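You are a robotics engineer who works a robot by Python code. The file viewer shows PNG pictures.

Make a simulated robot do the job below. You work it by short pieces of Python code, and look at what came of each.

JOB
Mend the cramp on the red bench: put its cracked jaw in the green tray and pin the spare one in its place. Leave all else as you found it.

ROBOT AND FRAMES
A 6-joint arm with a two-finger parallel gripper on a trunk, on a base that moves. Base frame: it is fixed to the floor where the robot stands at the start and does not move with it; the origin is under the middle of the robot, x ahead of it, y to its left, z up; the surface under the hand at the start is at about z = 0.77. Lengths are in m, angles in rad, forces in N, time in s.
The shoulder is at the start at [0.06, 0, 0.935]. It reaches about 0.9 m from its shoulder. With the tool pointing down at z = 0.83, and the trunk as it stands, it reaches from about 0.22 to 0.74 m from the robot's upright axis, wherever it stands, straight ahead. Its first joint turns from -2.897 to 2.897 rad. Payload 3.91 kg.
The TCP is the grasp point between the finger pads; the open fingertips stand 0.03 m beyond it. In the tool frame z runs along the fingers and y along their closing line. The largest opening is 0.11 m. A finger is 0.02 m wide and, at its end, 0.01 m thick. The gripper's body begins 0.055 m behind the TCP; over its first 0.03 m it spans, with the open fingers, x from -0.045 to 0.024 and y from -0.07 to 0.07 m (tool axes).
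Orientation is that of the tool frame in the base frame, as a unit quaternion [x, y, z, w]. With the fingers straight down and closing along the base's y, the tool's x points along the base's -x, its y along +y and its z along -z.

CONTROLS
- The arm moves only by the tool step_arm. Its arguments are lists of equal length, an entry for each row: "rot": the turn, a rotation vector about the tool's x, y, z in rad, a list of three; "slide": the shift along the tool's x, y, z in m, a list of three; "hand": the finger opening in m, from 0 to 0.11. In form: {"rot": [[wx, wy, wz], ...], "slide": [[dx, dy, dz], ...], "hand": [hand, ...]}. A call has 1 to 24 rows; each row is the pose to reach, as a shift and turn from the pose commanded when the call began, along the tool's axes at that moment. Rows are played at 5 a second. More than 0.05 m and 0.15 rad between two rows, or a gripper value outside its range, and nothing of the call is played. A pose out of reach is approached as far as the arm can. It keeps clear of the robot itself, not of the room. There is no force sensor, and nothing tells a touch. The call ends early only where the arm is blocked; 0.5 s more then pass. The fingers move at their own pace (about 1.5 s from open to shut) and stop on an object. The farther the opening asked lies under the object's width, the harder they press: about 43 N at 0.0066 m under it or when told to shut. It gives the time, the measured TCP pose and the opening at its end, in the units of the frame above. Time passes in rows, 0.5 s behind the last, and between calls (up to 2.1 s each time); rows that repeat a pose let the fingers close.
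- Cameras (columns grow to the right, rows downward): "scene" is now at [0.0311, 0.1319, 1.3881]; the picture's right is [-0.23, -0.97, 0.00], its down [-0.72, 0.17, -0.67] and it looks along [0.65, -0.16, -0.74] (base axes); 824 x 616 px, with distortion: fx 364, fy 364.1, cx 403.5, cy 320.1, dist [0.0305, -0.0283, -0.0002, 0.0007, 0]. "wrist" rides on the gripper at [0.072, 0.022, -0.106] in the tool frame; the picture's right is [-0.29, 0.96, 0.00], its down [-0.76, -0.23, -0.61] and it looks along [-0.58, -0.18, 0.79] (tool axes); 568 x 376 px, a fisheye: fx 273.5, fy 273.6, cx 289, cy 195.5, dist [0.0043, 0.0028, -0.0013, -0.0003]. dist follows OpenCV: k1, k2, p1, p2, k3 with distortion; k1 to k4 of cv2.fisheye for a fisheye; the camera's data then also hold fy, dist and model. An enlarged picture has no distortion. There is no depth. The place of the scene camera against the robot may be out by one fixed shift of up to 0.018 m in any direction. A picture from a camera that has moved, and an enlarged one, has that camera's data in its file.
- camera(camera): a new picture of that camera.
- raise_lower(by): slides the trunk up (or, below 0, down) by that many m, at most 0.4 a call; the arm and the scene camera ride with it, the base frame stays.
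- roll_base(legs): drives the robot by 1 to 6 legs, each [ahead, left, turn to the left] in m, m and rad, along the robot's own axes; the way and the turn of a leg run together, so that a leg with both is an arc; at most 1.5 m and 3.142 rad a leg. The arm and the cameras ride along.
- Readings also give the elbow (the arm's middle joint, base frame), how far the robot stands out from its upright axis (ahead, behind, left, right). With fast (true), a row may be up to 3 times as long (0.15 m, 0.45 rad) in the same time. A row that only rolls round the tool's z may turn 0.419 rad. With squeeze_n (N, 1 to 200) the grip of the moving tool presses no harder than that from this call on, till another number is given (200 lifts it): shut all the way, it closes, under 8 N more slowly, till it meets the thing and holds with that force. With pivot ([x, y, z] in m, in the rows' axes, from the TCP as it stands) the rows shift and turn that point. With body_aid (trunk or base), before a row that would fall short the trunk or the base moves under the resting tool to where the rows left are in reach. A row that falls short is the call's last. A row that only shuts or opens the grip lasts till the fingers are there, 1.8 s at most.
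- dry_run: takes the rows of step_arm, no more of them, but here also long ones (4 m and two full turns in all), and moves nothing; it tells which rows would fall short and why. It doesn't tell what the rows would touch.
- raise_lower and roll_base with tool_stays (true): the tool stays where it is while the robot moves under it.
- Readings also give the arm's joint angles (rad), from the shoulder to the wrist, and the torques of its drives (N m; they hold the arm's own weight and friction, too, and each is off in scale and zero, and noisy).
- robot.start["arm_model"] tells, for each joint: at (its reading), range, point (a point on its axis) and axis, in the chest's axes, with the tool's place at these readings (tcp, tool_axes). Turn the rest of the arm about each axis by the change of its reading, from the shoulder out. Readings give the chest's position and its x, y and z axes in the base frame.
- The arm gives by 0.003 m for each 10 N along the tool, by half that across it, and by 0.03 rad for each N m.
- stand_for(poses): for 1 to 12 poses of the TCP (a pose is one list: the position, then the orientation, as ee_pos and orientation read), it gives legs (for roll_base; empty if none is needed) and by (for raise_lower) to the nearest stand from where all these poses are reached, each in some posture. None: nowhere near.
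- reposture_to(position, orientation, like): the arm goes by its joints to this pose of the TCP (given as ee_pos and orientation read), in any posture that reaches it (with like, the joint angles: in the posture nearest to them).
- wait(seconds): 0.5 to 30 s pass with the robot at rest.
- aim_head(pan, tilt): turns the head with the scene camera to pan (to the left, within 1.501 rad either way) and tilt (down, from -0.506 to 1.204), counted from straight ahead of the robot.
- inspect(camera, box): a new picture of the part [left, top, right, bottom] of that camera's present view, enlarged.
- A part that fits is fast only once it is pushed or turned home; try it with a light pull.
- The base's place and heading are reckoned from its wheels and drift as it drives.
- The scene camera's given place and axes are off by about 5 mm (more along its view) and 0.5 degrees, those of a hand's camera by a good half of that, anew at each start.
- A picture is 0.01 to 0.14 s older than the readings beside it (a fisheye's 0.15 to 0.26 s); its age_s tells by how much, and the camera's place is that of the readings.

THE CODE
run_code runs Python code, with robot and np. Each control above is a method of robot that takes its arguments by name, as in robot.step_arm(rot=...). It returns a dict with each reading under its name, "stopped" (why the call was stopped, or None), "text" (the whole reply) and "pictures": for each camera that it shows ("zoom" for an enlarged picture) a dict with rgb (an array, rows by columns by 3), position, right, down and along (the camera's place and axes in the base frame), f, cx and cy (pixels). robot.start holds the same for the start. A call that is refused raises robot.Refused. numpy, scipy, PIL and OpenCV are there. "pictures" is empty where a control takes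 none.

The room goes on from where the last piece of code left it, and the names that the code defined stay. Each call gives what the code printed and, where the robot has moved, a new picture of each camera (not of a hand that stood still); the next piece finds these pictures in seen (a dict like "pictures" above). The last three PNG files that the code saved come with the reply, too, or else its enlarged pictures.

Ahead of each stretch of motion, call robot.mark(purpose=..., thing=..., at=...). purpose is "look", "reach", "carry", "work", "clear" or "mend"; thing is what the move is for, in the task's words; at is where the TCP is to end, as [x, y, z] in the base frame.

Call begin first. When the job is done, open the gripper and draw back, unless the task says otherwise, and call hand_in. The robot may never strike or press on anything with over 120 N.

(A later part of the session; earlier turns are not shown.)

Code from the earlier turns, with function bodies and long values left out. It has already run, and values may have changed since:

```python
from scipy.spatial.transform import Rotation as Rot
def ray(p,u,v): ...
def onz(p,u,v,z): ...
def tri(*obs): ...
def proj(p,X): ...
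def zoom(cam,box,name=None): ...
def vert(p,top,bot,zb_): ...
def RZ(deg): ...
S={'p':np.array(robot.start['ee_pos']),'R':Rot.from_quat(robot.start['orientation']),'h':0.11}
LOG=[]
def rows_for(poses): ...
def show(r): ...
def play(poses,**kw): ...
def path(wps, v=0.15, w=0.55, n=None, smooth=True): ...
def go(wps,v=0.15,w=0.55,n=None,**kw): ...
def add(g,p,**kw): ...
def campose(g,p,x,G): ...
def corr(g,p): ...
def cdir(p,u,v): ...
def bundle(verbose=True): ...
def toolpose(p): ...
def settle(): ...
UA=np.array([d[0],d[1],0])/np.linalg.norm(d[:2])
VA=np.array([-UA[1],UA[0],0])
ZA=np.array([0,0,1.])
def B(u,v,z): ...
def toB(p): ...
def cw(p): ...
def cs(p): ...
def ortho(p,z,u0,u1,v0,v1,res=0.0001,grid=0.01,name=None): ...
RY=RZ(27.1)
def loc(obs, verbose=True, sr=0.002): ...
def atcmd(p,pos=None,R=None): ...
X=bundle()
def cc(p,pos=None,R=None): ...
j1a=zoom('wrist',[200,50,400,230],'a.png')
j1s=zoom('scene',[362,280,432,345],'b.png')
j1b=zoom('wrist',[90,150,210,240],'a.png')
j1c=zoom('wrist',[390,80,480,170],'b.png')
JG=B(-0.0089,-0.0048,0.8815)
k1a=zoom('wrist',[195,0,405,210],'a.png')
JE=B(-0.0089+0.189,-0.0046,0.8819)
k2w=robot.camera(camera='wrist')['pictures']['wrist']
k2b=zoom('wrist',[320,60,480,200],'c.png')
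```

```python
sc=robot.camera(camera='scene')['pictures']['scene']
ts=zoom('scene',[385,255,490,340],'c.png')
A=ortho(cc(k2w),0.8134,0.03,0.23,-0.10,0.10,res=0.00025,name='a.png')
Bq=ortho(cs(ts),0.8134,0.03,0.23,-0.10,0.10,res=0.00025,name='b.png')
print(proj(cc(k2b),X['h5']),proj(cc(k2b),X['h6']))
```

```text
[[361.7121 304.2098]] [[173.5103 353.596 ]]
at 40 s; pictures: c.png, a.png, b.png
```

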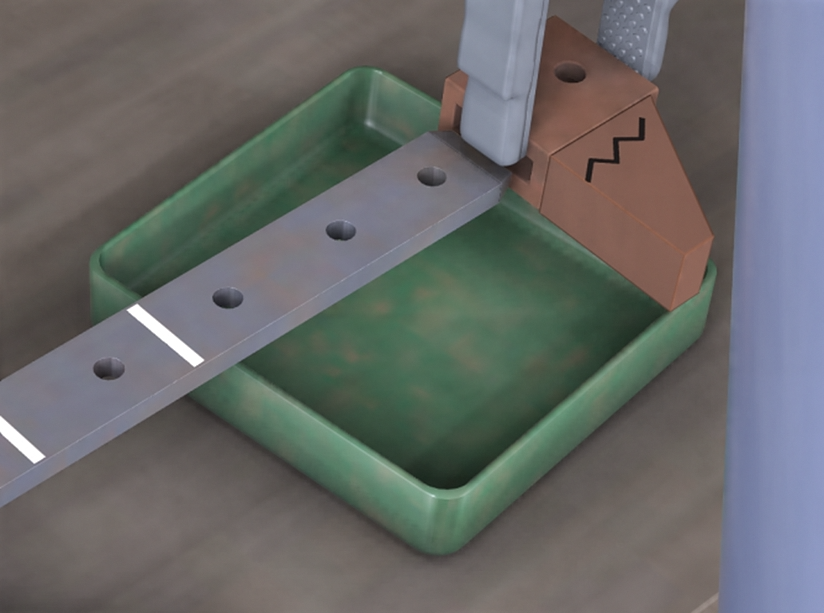

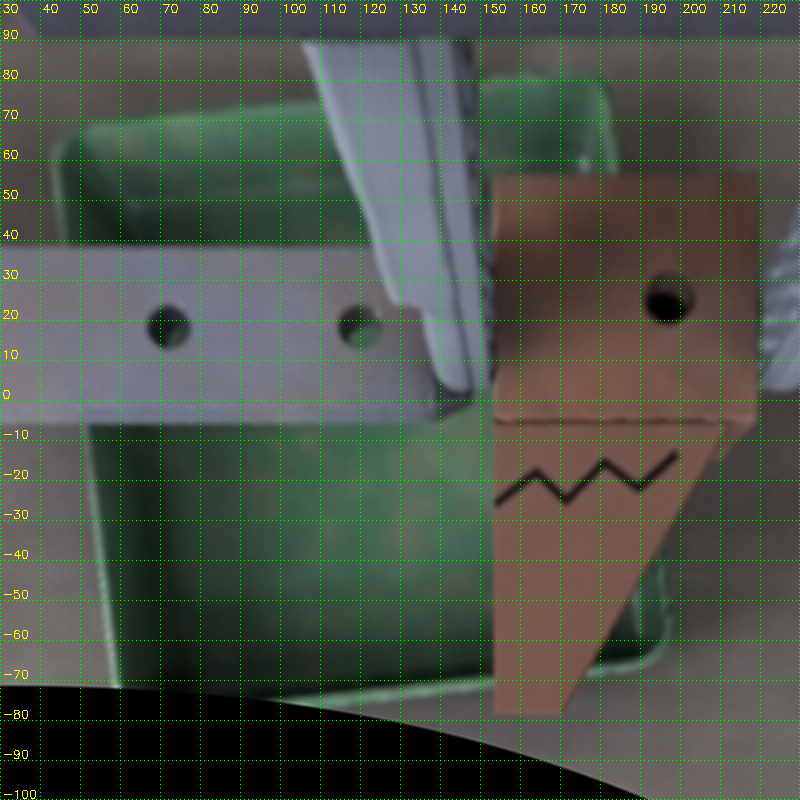

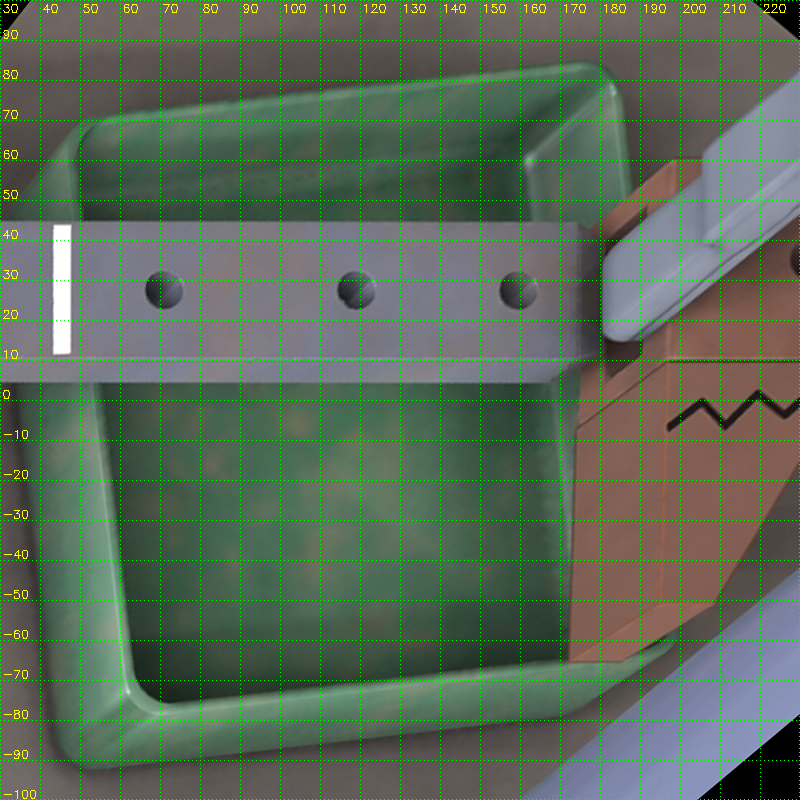

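```python
JOFF=RY.inv().apply(B(0,0,0.8447)-B(-0.0083,-0.005,0.8815))   # jaw's hole centre (mid thickness) in the tool frame
def jpose(u,v,z,th=0):
    R=Rot.from_rotvec(-VA*np.radians(th))*RY
    return B(u,v,z)-R.apply(JOFF),R
def boxpts(u0,u1,v0,v1,z0,z1,st=0.002):
    g=[np.linspace(a,b,max(2,int((b-a)/st)+1)) for a,b in((u0,u1),(v0,v1),(z0,z1))]
    return np.stack(np.meshgrid(*g),-1).reshape(-1,3)
jw=np.r_[boxpts(-0.0327,0.0165,-0.023,0.023,-0.0117,0.0117),[p for p in boxpts(-0.0327,0.012,-0.078,-0.023,-0.0117,0.0117) if p[0]<=0.012+(p[1]+0.023)*0.575]]
fi=np.r_[boxpts(-0.0437,-0.0327,-0.0155,0.0055,0.0068,0.03),boxpts(0.0165,0.0275,-0.0155,0.0055,0.0068,0.03),boxpts(-0.051,-0.0327,-0.016,0.006,0.028,0.092),boxpts(-0.08,0.064,-0.03,0.04,0.092,0.1,0.005)]
def tool_pts(q): return RY.inv().apply(q[:,:1]*UA+q[:,1:2]*VA+q[:,2:]*ZA)+JOFF
jwT,fiT=tool_pts(jw),tool_pts(fi)
def dbox(P,lo,hi): return np.linalg.norm(np.maximum(0,np.maximum(lo-P,P-hi)),axis=1).min()
c6,s6=np.cos(np.radians(6.2)),np.sin(np.radians(6.2))
def clear(p,R):
    out=[]
    for T_ in (jwT,fiT):
        P=toB(p+R.apply(T_)); d1=dbox(P,np.array([-.3,-.016,.8418]),np.array([.150,.016,.8497]))
        a=(P[:,0]-0.121)*c6+(P[:,1]-0.001)*s6; b=-(P[:,0]-0.121)*s6+(P[:,1]-0.001)*c6; Q=np.c_[a,b,P[:,2]]
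        d2=min(dbox(Q,np.array(l),np.array(h)) for l,h in [([.065,-.076,.78],[.070,.076,.816]),([-.07,.071,.78],[.07,.076,.816]),([-.07,-.076,.78],[-.065,.076,.816]),([-.07,-.076,.78],[.07,-.071,.816])])
        out+=[d1,d2]
    return np.round(np.array(out)*1000,1)
W=[(0.193,0.018,0.847,0),(0.194,0.038,0.845,5),(0.190,0.038,0.8365,14),(0.157,0.038,0.828,14),(0.140,0.038,0.812,3),(0.137,0.038,0.8035,0)]
P=path([(*jpose(*w),0.0) for w in W],v=0.05,w=0.3)
print(len(P))
for p,R,h in P: print(toB(p+R.apply(JOFF)),clear(p,R))
print(toB(jpose(*W[2])[0]+jpose(*W[2])[1].apply(jwT))[:,2].min())
print(robot.dry_run(**rows_for(P))['text'])
```

```text
16
[0.1894 0.0041 0.8455] [ 6.7 17.8  2.6 38.6]
[0.1913 0.0116 0.8463] [ 8.6 18.6  3.4 40.3]
[0.1932 0.021  0.8467] [10.4 18.8  3.2 42. ]
[0.1936 0.0305 0.8457] [10.7 17.3  0.4 41. ]
[0.1937 0.038  0.8443] [10.2 15.1  6.5 38.2]
[0.1922 0.038  0.8411] [ 8.1 11.1  6.5 35. ]
[0.1907 0.038  0.838 ] [ 6.3  7.5  6.5 32.5]
[0.1852 0.038  0.8353] [ 3.2  5.7  6.  31.6]
[0.1758 0.038  0.8328] [ 3.2  5.6  6.  27.4]
[0.1664 0.038  0.8304] [ 3.4  5.6  6.  25. ]
[0.157 0.038 0.828] [ 3.4  6.1  6.  24.4]
[0.1519 0.038  0.823 ] [ 7.1  9.5  6.  19.2]
[0.1468 0.038  0.8181] [11.3 10.6  6.  15.1]
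[0.1416 0.038  0.8134] [16.  10.   6.  14.5]
[0.1383 0.038  0.8073] [22.6  9.7  6.  16. ]
[0.137  0.038  0.8035] [26.6  9.5  6.  17.2]
0.8172366940164617
every row is in reach
at 40 s; pictures: scene, wrist
```

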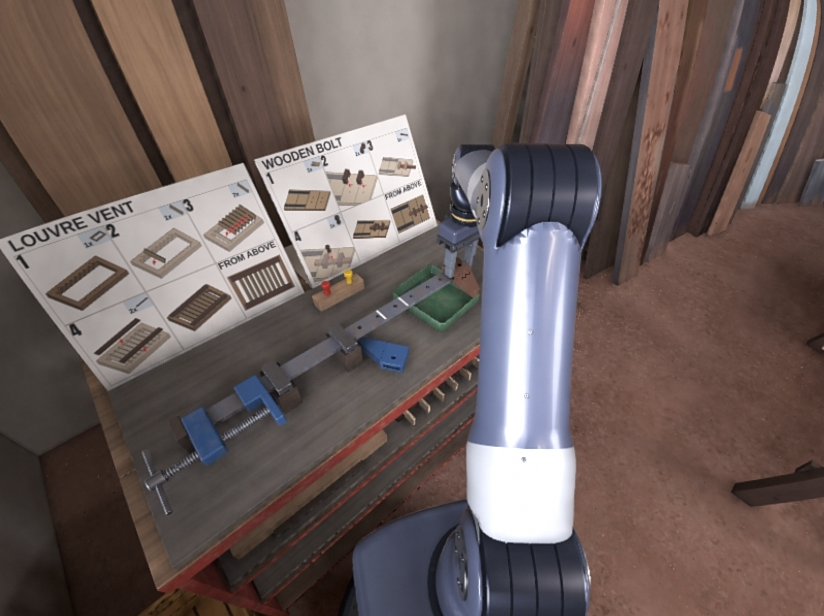

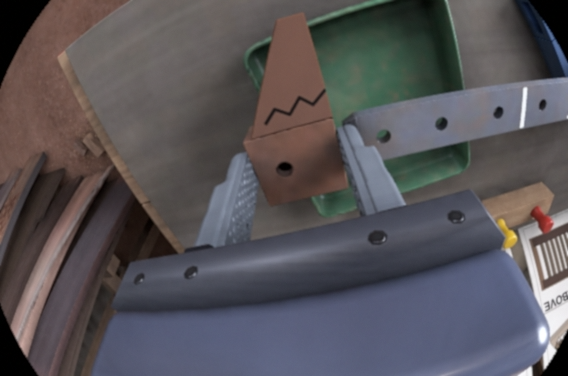

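```python
W=[(0.198,0.016,0.8475,0),(0.199,0.040,0.846,4),(0.193,0.040,0.8375,17),(0.157,0.040,0.8265,17),(0.140,0.040,0.811,3),(0.137,0.040,0.8032,0)]
P=path([(*jpose(*w),0.0) for w in W],v=0.045,w=0.3)
C=np.array([clear(p,R) for p,R,h in P]); print(len(P),C.min(0)); print(C[:,2])
assert C.min()>2.5
robot.mark(purpose='carry',thing='cracked jaw to the green tray',at=P[-1][0].tolist())
r=play(P)
r=settle()
t1s=zoom('scene',[390,245,490,330],'a.png')
t1a=zoom('wrist',[150,0,450,240],'b.png')
```

```text
20 [ 5.   5.   2.6 13.8]
[2.6 3.5 6.2 5.3 5.4 9.6 8.7 8.5 8.5 8.  8.  8.  8.  8.  8.  8.  8.  8.
 8.  8. ]
t 44.9 pos [0.6219, -0.0765, 0.8394] err mm [-0.2 -2.2 -0.6] rpy [ 0.02  0.58 26.82] open 0.0494 stopped None
   q [0.134, 0.885, 0.0, 1.037, -0.003, 1.229, -0.602] tau [-0.04, -29.09, -0.1, -4.69, -0.07, 0.24, 0.02] chest z 0.935
t 45.4 pos [0.6217, -0.0765, 0.8395] err mm [-0.4 -2.2 -0.5] rpy [ 0.16  0.67 26.96] open 0.0494 stopped None
   q [0.134, 0.883, 0.0, 1.038, -0.005, 1.229, -0.602] tau [0.52, -29.36, -0.11, -4.65, -0.06, 0.2, -0.02] chest z 0.9349
at 45 s; pictures: scene, wrist, a.png, b.png
```

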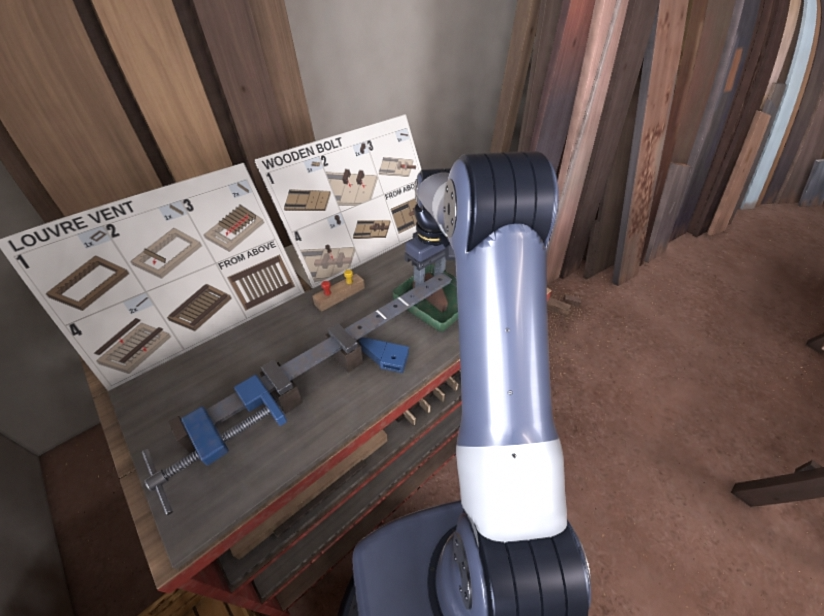

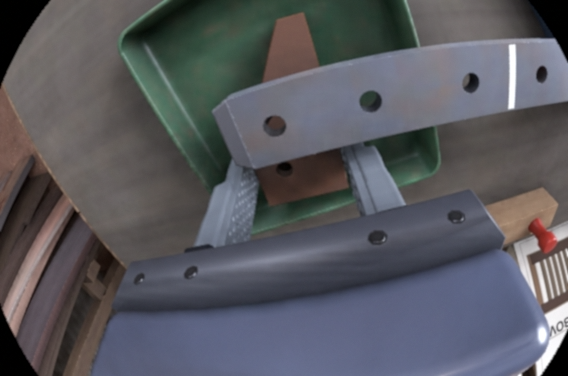

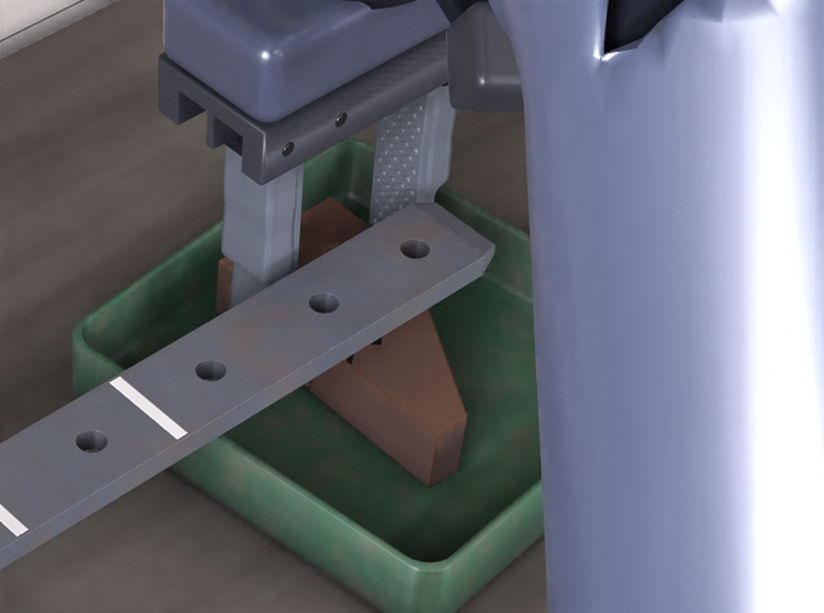

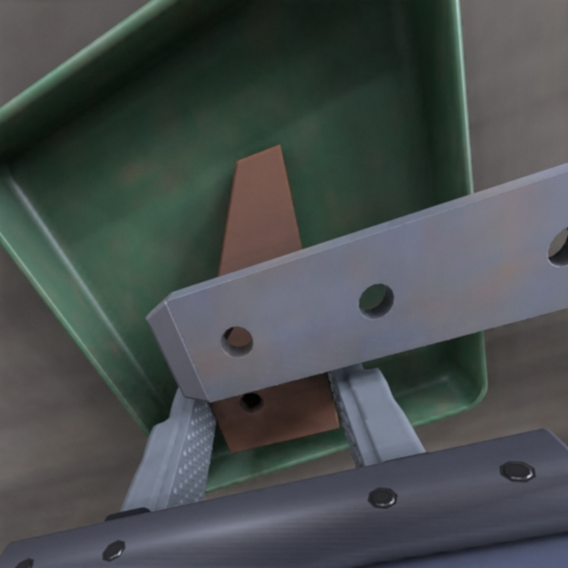

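```python
hd=(X['st1']-X['sfr'])+(X['ssl']-X['ssr'])*0.5; hd[2]=0; hd/=np.linalg.norm(hd)
nd=np.array([hd[1],-hd[0],0]); 
syaw=np.degrees(np.arctan2(-hd[1],-hd[0])); print(syaw, (X['sfr']-X['sh'])@nd,(X['ssr']-X['sh'])@nd,(X['ssr']-X['sh'])@hd,(X['ssl']-X['sh'])@hd)
SG=X['sh']+0.005*hd+0.0083*nd; SG[2]=X['sh'][2]-0.0048+0.03; print(SG,toB(SG))
p0=S['p'].copy()
robot.mark(purpose='clear',thing='cracked jaw in the green tray',at=(p0+[0,0,0.06]).tolist())
r=play([(p0,RY,0.063)])
P=[(p0+[0,0,dz],RY,0.063) for dz in (0.008,0.025,0.045)]
n=21; vel=np.ones(n); vel[[0,-1]]=0.35; vel[[1,-2]]=0.75; s=np.cumsum(vel)/vel.sum()
for a in s:
    p=p0+(SG-p0)*a; p[2]=np.interp(a,[0,0.018,0.06,0.15,0.65,0.85,1],[0.885,0.897,0.905,0.91,0.905,0.885,0.862])
    P.append((p,RZ(27.1+(syaw-27.1)*a),0.063))
robot.mark(purpose='reach',thing='spare jaw',at=SG.tolist())
print(robot.dry_run(**rows_for(P))['text'])
r=play(P)
r=settle()
u1a=zoom('wrist',[195,0,405,210],'a.png')
u1s=zoom('scene',[345,315,425,385],'b.png')
```

```text
-117.74285902092478 0.032416664719814234 -0.01610880212173049 -0.02233230535346193 0.022670426320646905
[0.4449 0.0506 0.8352] [-0.063  -0.0663  0.8352]
t 45.9 pos [0.6223, -0.0766, 0.8395] err mm [ 0.2 -2.3 -0.5] rpy [ 0.22 -0.05 26.96] open 0.0627 stopped None
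   q [0.136, 0.881, 0.0, 1.042, 0.002, 1.22, -0.607] tau [0.36, -30.3, -0.03, -4.75, 0.14, -0.08, -0.03] chest z 0.9349
every row is in reach
t 51.8 pos [0.4453, 0.0498, 0.8616] err mm [ 0.4 -0.8 -0.4] rpy [  -0.06   -0.1  -117.74] open 0.0627 stopped None
   q [-0.126, 0.433, 0.0, 1.726, 0.0, 0.984, 2.182] tau [0.5, -17.52, 0.14, -4.33, 0.07, -0.16, -0.03] chest z 0.9349
t 52.3 pos [0.4454, 0.0497, 0.8615] err mm [ 0.5 -0.9 -0.5] rpy [  -0.06   -0.1  -117.74] open 0.0627 stopped None
   q [-0.126, 0.433, 0.0, 1.726, 0.0, 0.984, 2.18] tau [0.16, -18.32, -0.14, -4.32, 0.07, -0.06, 0.02] chest z 0.9349
at 52 s; pictures: scene, wrist, a.png, b.png
```

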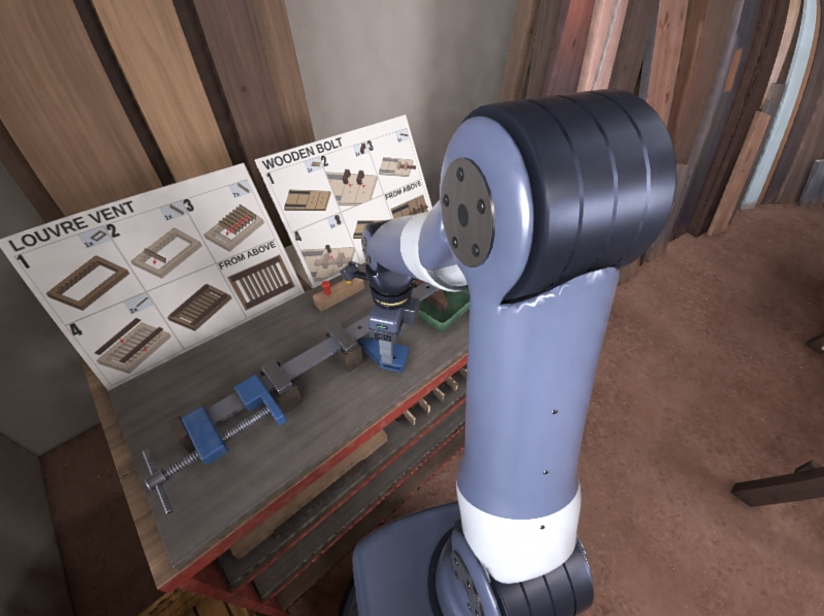

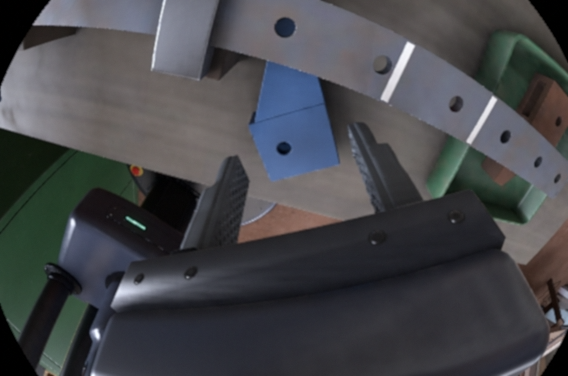

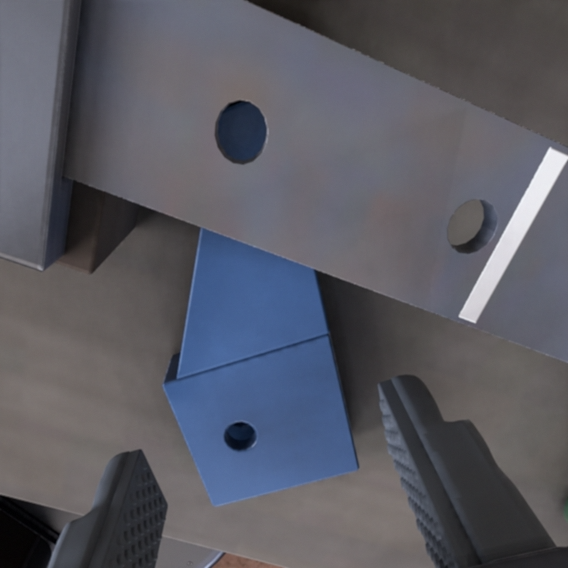

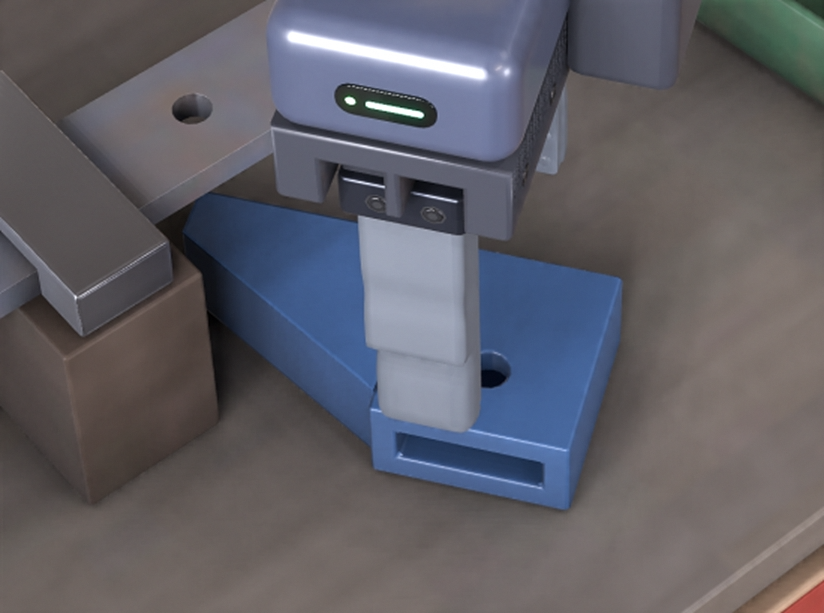

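```python
PU=S['p'].copy(); RU=S['R']
u1b=zoom('wrist',[235,90,355,200],'a.png')
add('U',atcmd(u1a),sh=(240,436),ssl=(164,385),ssr=(215,506),sfr=(358,469),sfl=(329,334),h1=(241,132),h2=(472,226))
X=bundle()
for n in ('h1','h2','h4','h5','h6','e1','b1','b2','sh','ssl','ssr','sfr','sfl','st1'): print(n,toB(X[n]))
```

```text
wrist mount [-0.0021  0.001  -0.0015  0.0022 -0.0047 -0.0005] scene [-0.0128  0.0036 -0.0053 -0.0082 -0.0025 -0.    ] finger [0.0097 0.001  0.0301]
{'G': [0.7, -0.1, 0.4, 0.6, -0.5, -1.1], 'P': [-0.2, -0.2, -0.2, -0.3, 0.4, -0.1], 'Q': [-0.1, 0.1, -0.3, 0.1, 0.3, 0.6], 'U': [0.5, -0.0, 0.2, 0.2, 0.1, -0.5], 'W0': [-0.0, 0.2, -0.0, 0.3, 0.3, 0.9], 'W1': [-0.2, 0.1, -0.9, -0.5, 0.2, 0.8], 'W2': [-0.1, -0.6, 0.2, -0.6, 0.1, -0.2], 'Y1': [-0.5, 0.3, -0.0, 0.5, 0.5, -0.1], 'Y2': [0.0, 0.0, 0.3, -0.1, -0.1, 0.3]}
bad [('jt2', 'W1', 1.7), ('jt1', 'S', 1.5), ('j3', 'S', 1.6), ('h5', 'Y1', 2.0), ('e1', 'S', 1.5)] rms 0.7014708111474414
fing [1.  1.3 1.4 0.6 1.3 0.3 0.4 0.7 0.5 1.1 0.6 0.9 0.2 0.5 0.9 0.7]
b1 [0.6668 0.1041 0.8148]
b2 [0.6391 0.1576 0.8148]
bb1 [0.6671 0.0711 0.787 ]
bc1 [0.667  0.071  0.8147]
bc2 [0.6935 0.0845 0.8148]
bc3 [0.6126 0.1773 0.8148]
bc4 [0.6387 0.1908 0.8147]
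e1 [ 0.5834 -0.1099  0.8498]
h1 [0.4914 0.1047 0.8498]
h2 [0.5118 0.0644 0.8498]
h4 [ 0.5529 -0.016   0.8498]
h5 [ 0.5735 -0.0562  0.8497]
h6 [ 0.5909 -0.0902  0.8498]
j1 [0.5376 0.0635 0.8565]
j2 [0.4973 0.0432 0.8565]
j3 [ 0.5191 -0.0002  0.8566]
j4 [0.5606 0.0203 0.8565]
jt1 [0.448  0.0183 0.8566]
jt2 [0.4537 0.0068 0.8565]
rt [0.5315 0.024  0.888 ]
sbl [0.4307 0.0776 0.787 ]
sbr [0.4102 0.0377 0.787 ]
sfl [0.4746 0.0552 0.8103]
sfr [0.4535 0.0152 0.8101]
sh [0.4348 0.0501 0.8101]
ssl [0.4308 0.0776 0.8102]
ssr [0.4102 0.0377 0.8102]
st1 [0.4999 0.1034 0.8102]
st2 [0.4893 0.1097 0.8102]
yt [ 0.5867 -0.088   0.882 ]
h1 [-0.0902 -0.0003  0.8498]
h2 [-0.0449 -0.0004  0.8498]
h4 [ 0.0454 -0.0002  0.8498]
h5 [ 0.0905 -0.0001  0.8497]
h6 [ 0.1287 -0.0001  0.8498]
e1 [ 0.1429 -0.0156  0.8498]
b1 [-0.0101  0.1557  0.8148]
b2 [-0.0703  0.1553  0.8148]
sh [-0.0671 -0.0755  0.8101]
ssl [-0.0935 -0.0666  0.8102]
ssr [-0.0673 -0.1031  0.8102]
sfr [-0.0275 -0.0748  0.8101]
sfl [-0.0536 -0.0378  0.8103]
st1 [-0.0852  0.0067  0.8102]
at 52 s; pictures: a.png
```

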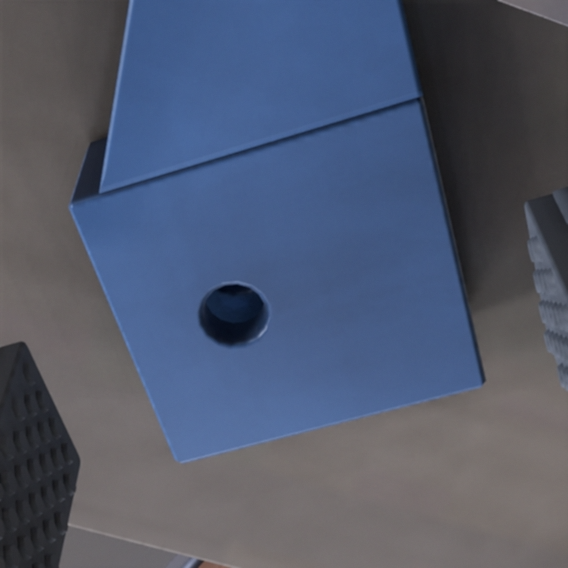

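```python
def intool(p,u,v,zt):
    q=cc(p,np.zeros(3),Rot.identity()); return onz(q,u,v,zt)
REF={'c2':(346,367),'c3':(154,422),'c4':(211,558),'c1':(377,517),'hole':(242,481),'t1':(287,86),'t2':(220,108)}
ZT=0.8815-0.8565
OLD={k:intool(k1a,*v,ZT) for k,v in REF.items()}
NEW={k:intool(u1b,*v,S['p'][2]+0.0002-0.8102) for k,v in {'c2':(422,97),'c3':(71,206),'c4':(179,462),'c1':(484,382),'hole':(234,314)}.items()}
for k in OLD: print(k,OLD[k],NEW.get(k))
A=np.array([OLD[k][:2] for k in NEW]);Bn=np.array([NEW[k][:2] for k in NEW])
a=A-A.mean(0);b=Bn-Bn.mean(0); ang=np.arctan2((a[:,0]*b[:,1]-a[:,1]*b[:,0]).sum(),(a*b).sum()); print(np.degrees(ang),Bn.mean(0)-A.mean(0),np.linalg.norm(b)/np.linalg.norm(a))
```

```text
c2 [0.0181 0.0252 0.025 ] [0.0176 0.024  0.052 ]
c3 [ 0.0181 -0.0242  0.025 ] [ 0.0171 -0.0256  0.052 ]
c4 [-0.0283 -0.0251  0.025 ] [-0.0277 -0.0253  0.052 ]
c1 [-0.0277  0.0251  0.025 ] [-0.0272  0.0239  0.052 ]
hole [-0.0051 -0.0081  0.025 ] [-0.0053 -0.009   0.052 ]
t1 [0.073  0.0251 0.025 ] None
t2 [0.0736 0.0124 0.025 ] None
-0.48997766556141936 [-0.0001 -0.001 ] 0.9841449194392978
at 52 s; pictures: none, as the robot has not moved
```

```python
RS=RZ(-117.4)
SG=S['p']+S['R'].apply([-0.0001,-0.001,0]); SG[2]=0.8352
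r=go([(SG,RS,0.060)],v=0.05)
r=settle()
u2a=zoom('wrist',[195,0,405,210],'a.png')
u2s=zoom('scene',[360,330,420,380],'b.png')
```

```text
t 53.6 pos [0.4457, 0.0481, 0.8344] err mm [ 1.7 -2.9 -0.8] rpy [  -0.12   -0.2  -117.74] open 0.0605 stopped None
   q [-0.127, 0.482, 0.0, 1.756, -0.002, 0.908, 2.183] tau [0.31, -18.79, 0.0, -4.28, 0.1, -0.02, -0.02] chest z 0.9349
t 54.1 pos [0.4457, 0.0481, 0.8345] err mm [ 1.7 -2.9 -0.7] rpy [  -0.12   -0.2  -117.74] open 0.0605 stopped None
   q [-0.127, 0.48, 0.0, 1.756, -0.002, 0.908, 2.182] tau [0.04, -19.31, -0.15, -4.0, 0.06, -0.01, 0.02] chest z 0.9349
at 54 s; pictures: scene, wrist, a.png, b.png
```

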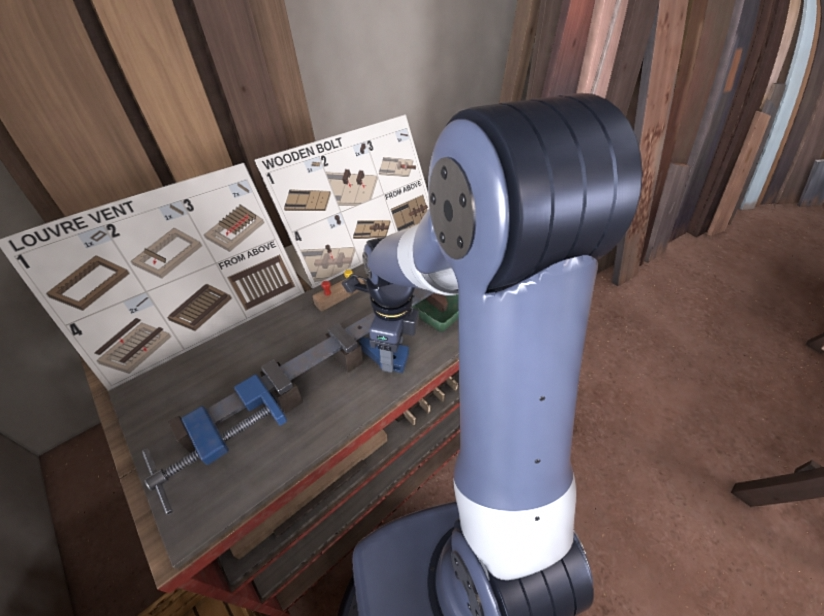

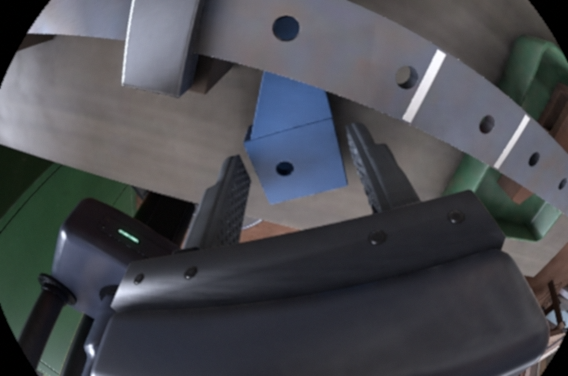

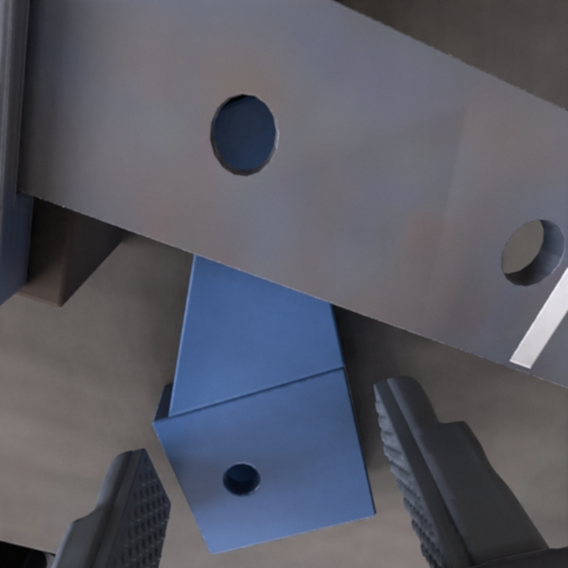

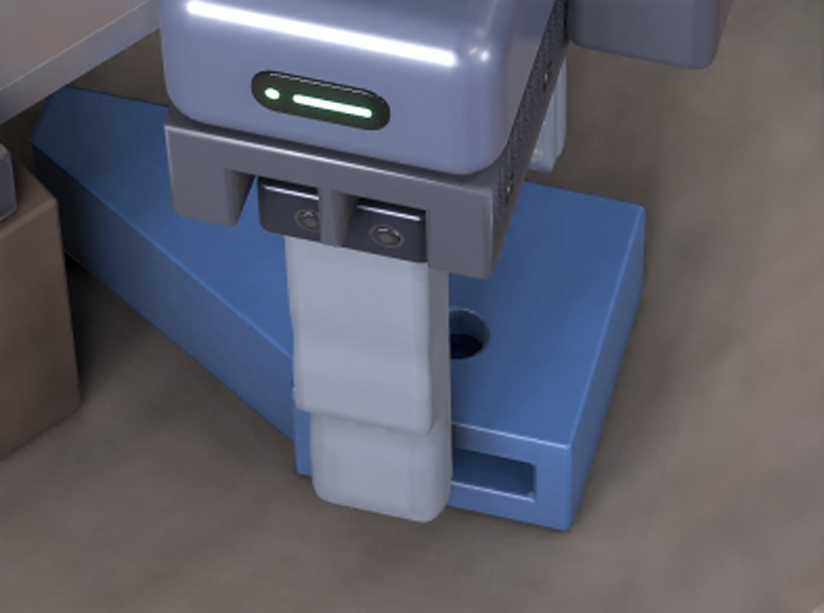

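```python
r=play([(SG,RS,0.0)])
r=settle()
u3a=zoom('wrist',[195,0,405,210],'a.png')
u3s=zoom('scene',[360,330,420,380],'b.png')
```

```text
t 55.2 pos [0.4455, 0.0485, 0.8343] err mm [ 1.5 -2.5 -0.9] rpy [   0.04   -0.16 -117.74] open 0.0495 stopped None
   q [-0.127, 0.482, 0.0, 1.756, -0.003, 0.908, 2.183] tau [0.73, -17.84, -0.09, -3.68, 0.07, -0.28, -0.03] chest z 0.9349
t 55.7 pos [0.4455, 0.0481, 0.8343] err mm [ 1.5 -2.9 -0.9] rpy [  -0.02   -0.26 -117.74] open 0.0495 stopped None
   q [-0.127, 0.482, 0.0, 1.756, -0.005, 0.908, 2.185] tau [0.21, -18.83, -0.01, -3.54, 0.16, -0.6, 0.02] chest z 0.9349
at 56 s; pictures: scene, wrist, a.png, b.png
```

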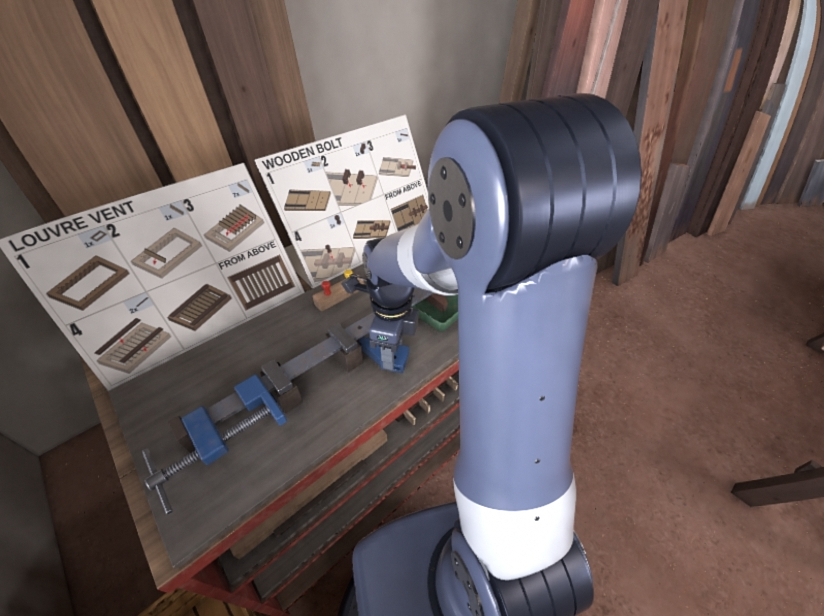

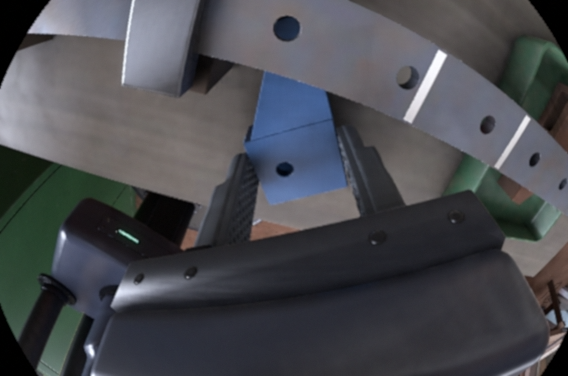

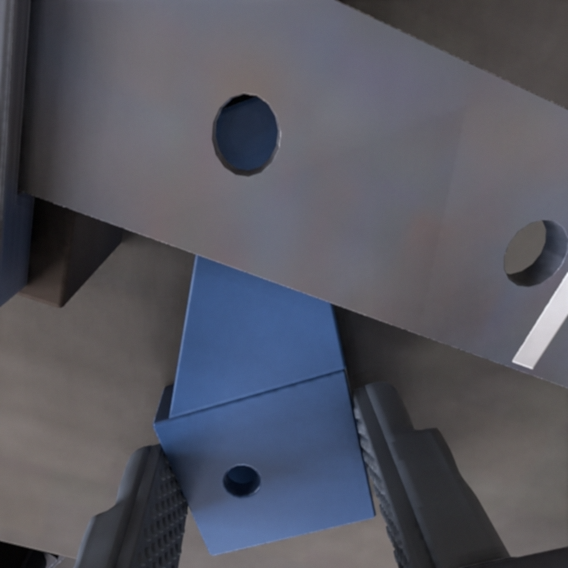

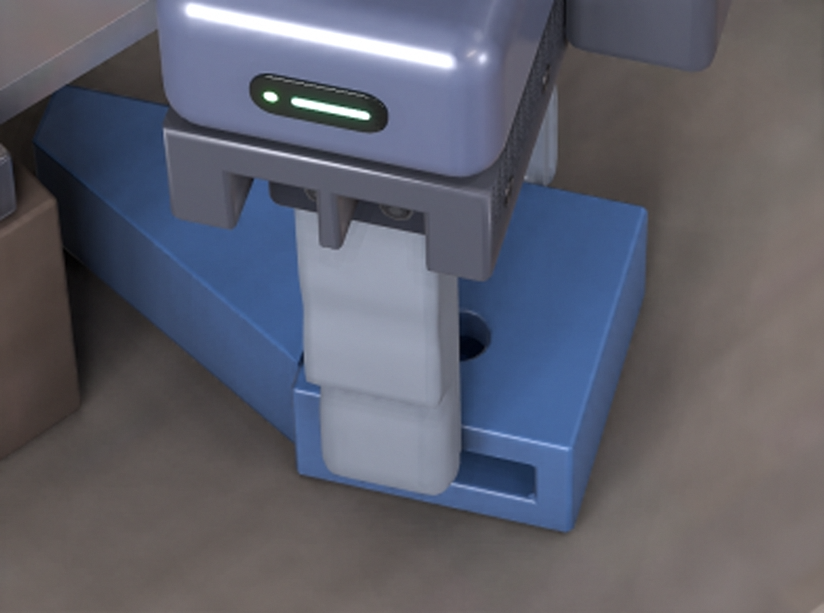

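```python
robot.mark(purpose='carry',thing='spare jaw to the end of the bar',at=JE.tolist())
sb=toB(SG)
P=path([(B(sb[0]+0.001,sb[1]-0.002,sb[2]+0.010),RS,0.0),(B(sb[0]+0.016,sb[1]-0.034,sb[2]+0.021),RS,0.0),(B(sb[0]+0.03,sb[1]-0.042,0.895),RS,0.0)],v=0.07)
def clear2(p,R):
    P=toB(p+R.apply(jwT)); return round(1000*min(dbox(P,np.array([-.14,-.028,.78]),np.array([-.103,.028,.843])),dbox(P,np.array([-.135,-.028,.78]),np.array([-.108,.028,.86]))),1)
for p,R,h in P: print(toB(p),clear(p,R),clear2(p,R))
r=play(P)
u4a=zoom('wrist',[195,0,405,210],'a.png')
```

```text
[-0.0632 -0.068   0.8406] [26.3 85.6 18.3 79.5] 6.9
[-0.0601 -0.0745  0.8471] [19.8 83.2 24.8 78.8] 10.0
[-0.0544 -0.0866  0.8513] [15.6 79.  36.9 76. ] 15.6
[-0.0488 -0.0987  0.8554] [14.6 76.5 48.9 73.6] 22.1
[-0.044  -0.1031  0.8667] [13.5 73.7 54.  72.3] 27.9
[-0.0393 -0.1057  0.8795] [16.1 72.2 59.8 73.2] 33.2
[-0.0356 -0.1079  0.8898] [18.3 72.9 63.6 75.8] 37.4
[-0.0337 -0.1089  0.895 ] [19.3 73.9 65.6 77.7] 39.7
t 57.6 pos [0.4205, 0.0028, 0.8949] err mm [ 0.3 -2.4 -0.1] rpy [  -0.04   -0.51 -117.74] open 0.0495 stopped None
   q [-0.01, 0.311, 0.0, 1.772, -0.005, 1.063, 2.068] tau [0.14, -17.87, -0.14, -5.57, 0.08, -0.14, 0.09] chest z 0.9349
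at 58 s; pictures: scene, wrist, a.png
```

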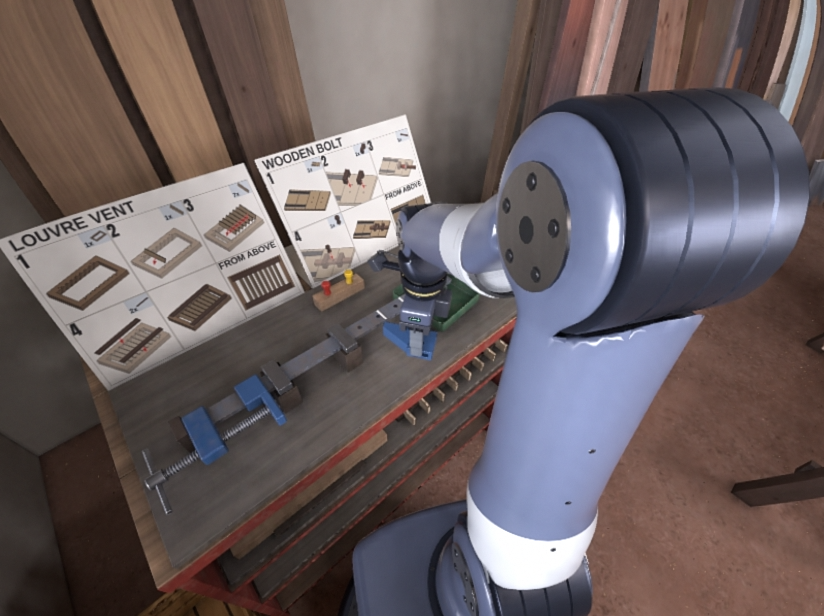

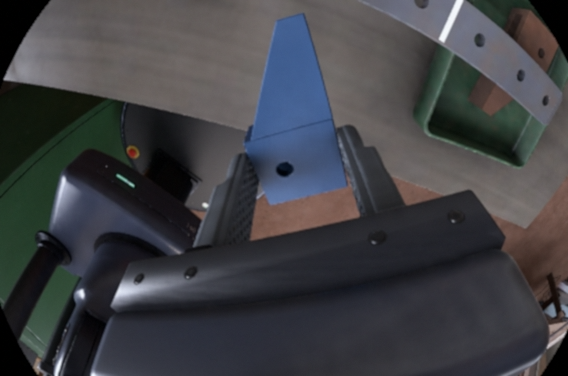

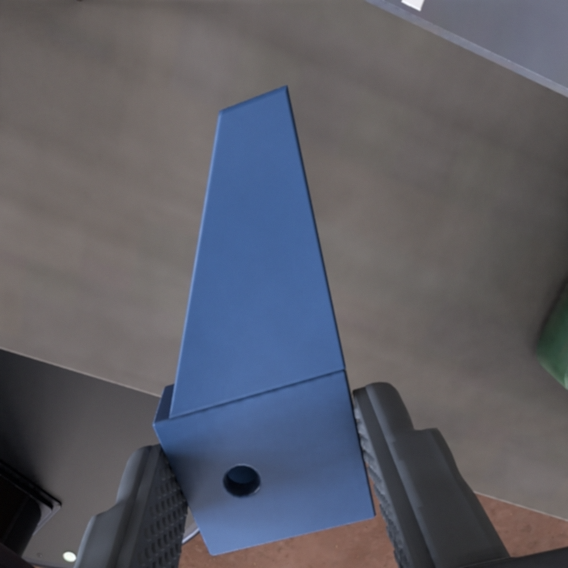

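```python
from scipy.interpolate import CubicSpline
b0=toB(S['p']); bE=toB(JE)
cs_=CubicSpline([0,0.45,0.75,0.9,1],np.array([b0,[0.11,-0.085,0.905],[0.18,-0.042,0.897],[0.188,-0.014,0.886],bE+[0.001,0,0]]))
n=24; vel=np.ones(n); vel[[0,-1]]=0.35; vel[[1,-2]]=0.75; s=np.cumsum(vel)/vel.sum()
m=20; vr=np.ones(m); vr[[0,-1]]=0.35; vr[[1,-2]]=0.75; sr=np.r_[np.cumsum(vr)/vr.sum(),np.ones(n-m)]
P=[(B(*cs_(a)),RZ(-117.4+144.5*b),0.0) for a,b in zip(s,sr)]
C=np.array([clear(p,R) for p,R,h in P]); print(C.T)
assert C.min()>2
r=play(P)
r=settle()
v1a=zoom('wrist',[195,0,405,210],'a.png')
v1s=zoom('scene',[420,245,490,310],'b.png')
v1b=zoom('wrist',[320,60,480,200],'c.png')
```

```text
[[20.2 22.6 26.8 31.8 37.7 44.2 51.1 54.9 48.2 41.6 35.  28.7 22.4 16.2
  11.   9.5  9.9 10.9 12.3 13.6 13.5 11.4  8.5  6.7]
 [69.6 60.6 49.6 41.  36.7 36.6 37.7 38.8 39.6 40.2 40.5 40.5 40.2 39.4
  38.1 36.4 34.  31.1 27.7 24.3 21.2 18.7 17.7 17.4]
 [64.4 62.  59.1 56.7 54.7 53.  51.8 50.1 46.8 43.7 40.8 38.  35.2 32.2
  29.  25.5 21.5 17.1 12.6  9.4  6.5  3.6  2.5  2.2]
 [74.9 69.4 63.1 58.4 55.7 55.2 56.2 57.3 58.2 59.  59.4 59.5 59.2 58.3
  56.6 54.9 52.5 50.2 48.4 46.3 43.7 40.9 38.9 38.1]]
t 63.2 pos [0.61, -0.1412, 0.8816] err mm [-0.6 -2.2 -0.3] rpy [ 0.08 -0.14 26.96] open 0.0495 stopped None
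   q [0.251, 0.833, 0.0, 0.997, 0.003, 1.312, -0.724] tau [-0.33, -33.5, 0.09, -5.89, 0.0, 0.1, 0.02] chest z 0.9349
t 63.7 pos [0.61, -0.1412, 0.8815] err mm [-0.6 -2.2 -0.4] rpy [ 0.11 -0.03 26.96] open 0.0495 stopped None
   q [0.251, 0.833, 0.0, 0.997, 0.003, 1.312, -0.724] tau [0.11, -32.96, -0.11, -6.25, 0.02, 0.15, 0.0] chest z 0.9349
at 64 s; pictures: scene, wrist, a.png, b.png, c.png
```

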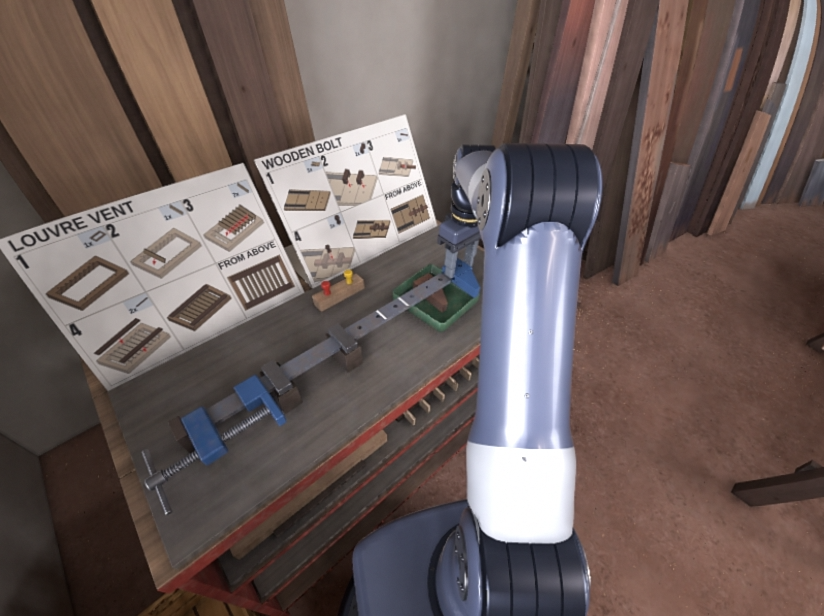

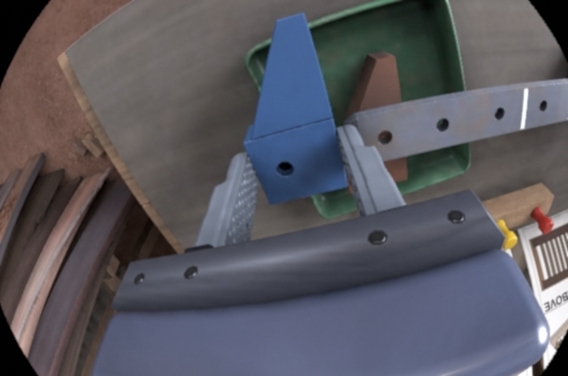

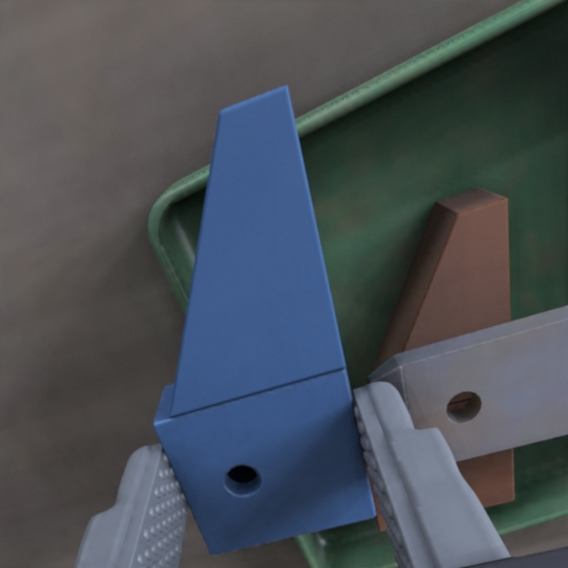

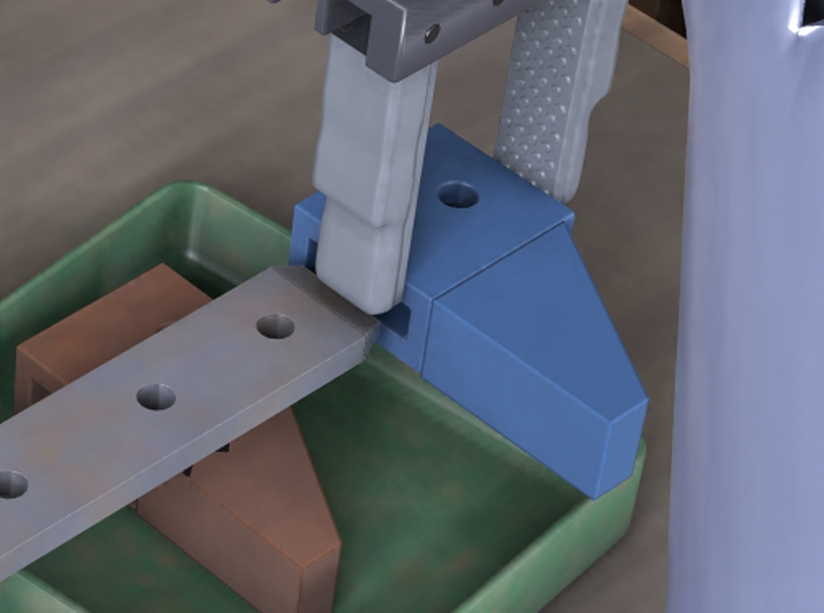

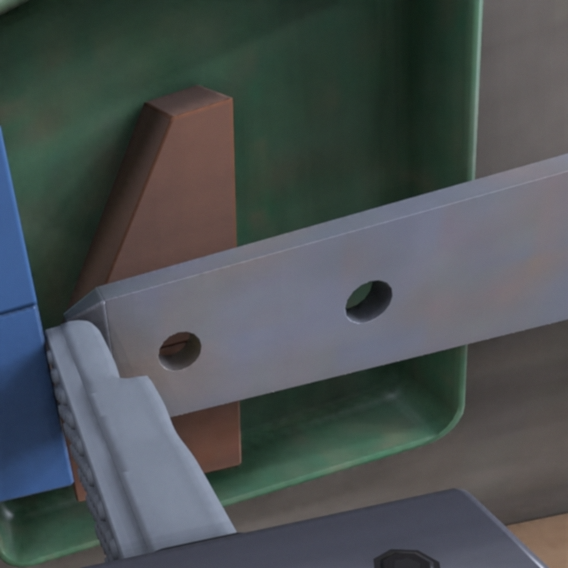

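```python
v1t=zoom('scene',[438,262,466,283],'a.png')
v1c=zoom('wrist',[315,95,395,175],'b.png')
```

```text
at 64 s; pictures: a.png, b.png
```

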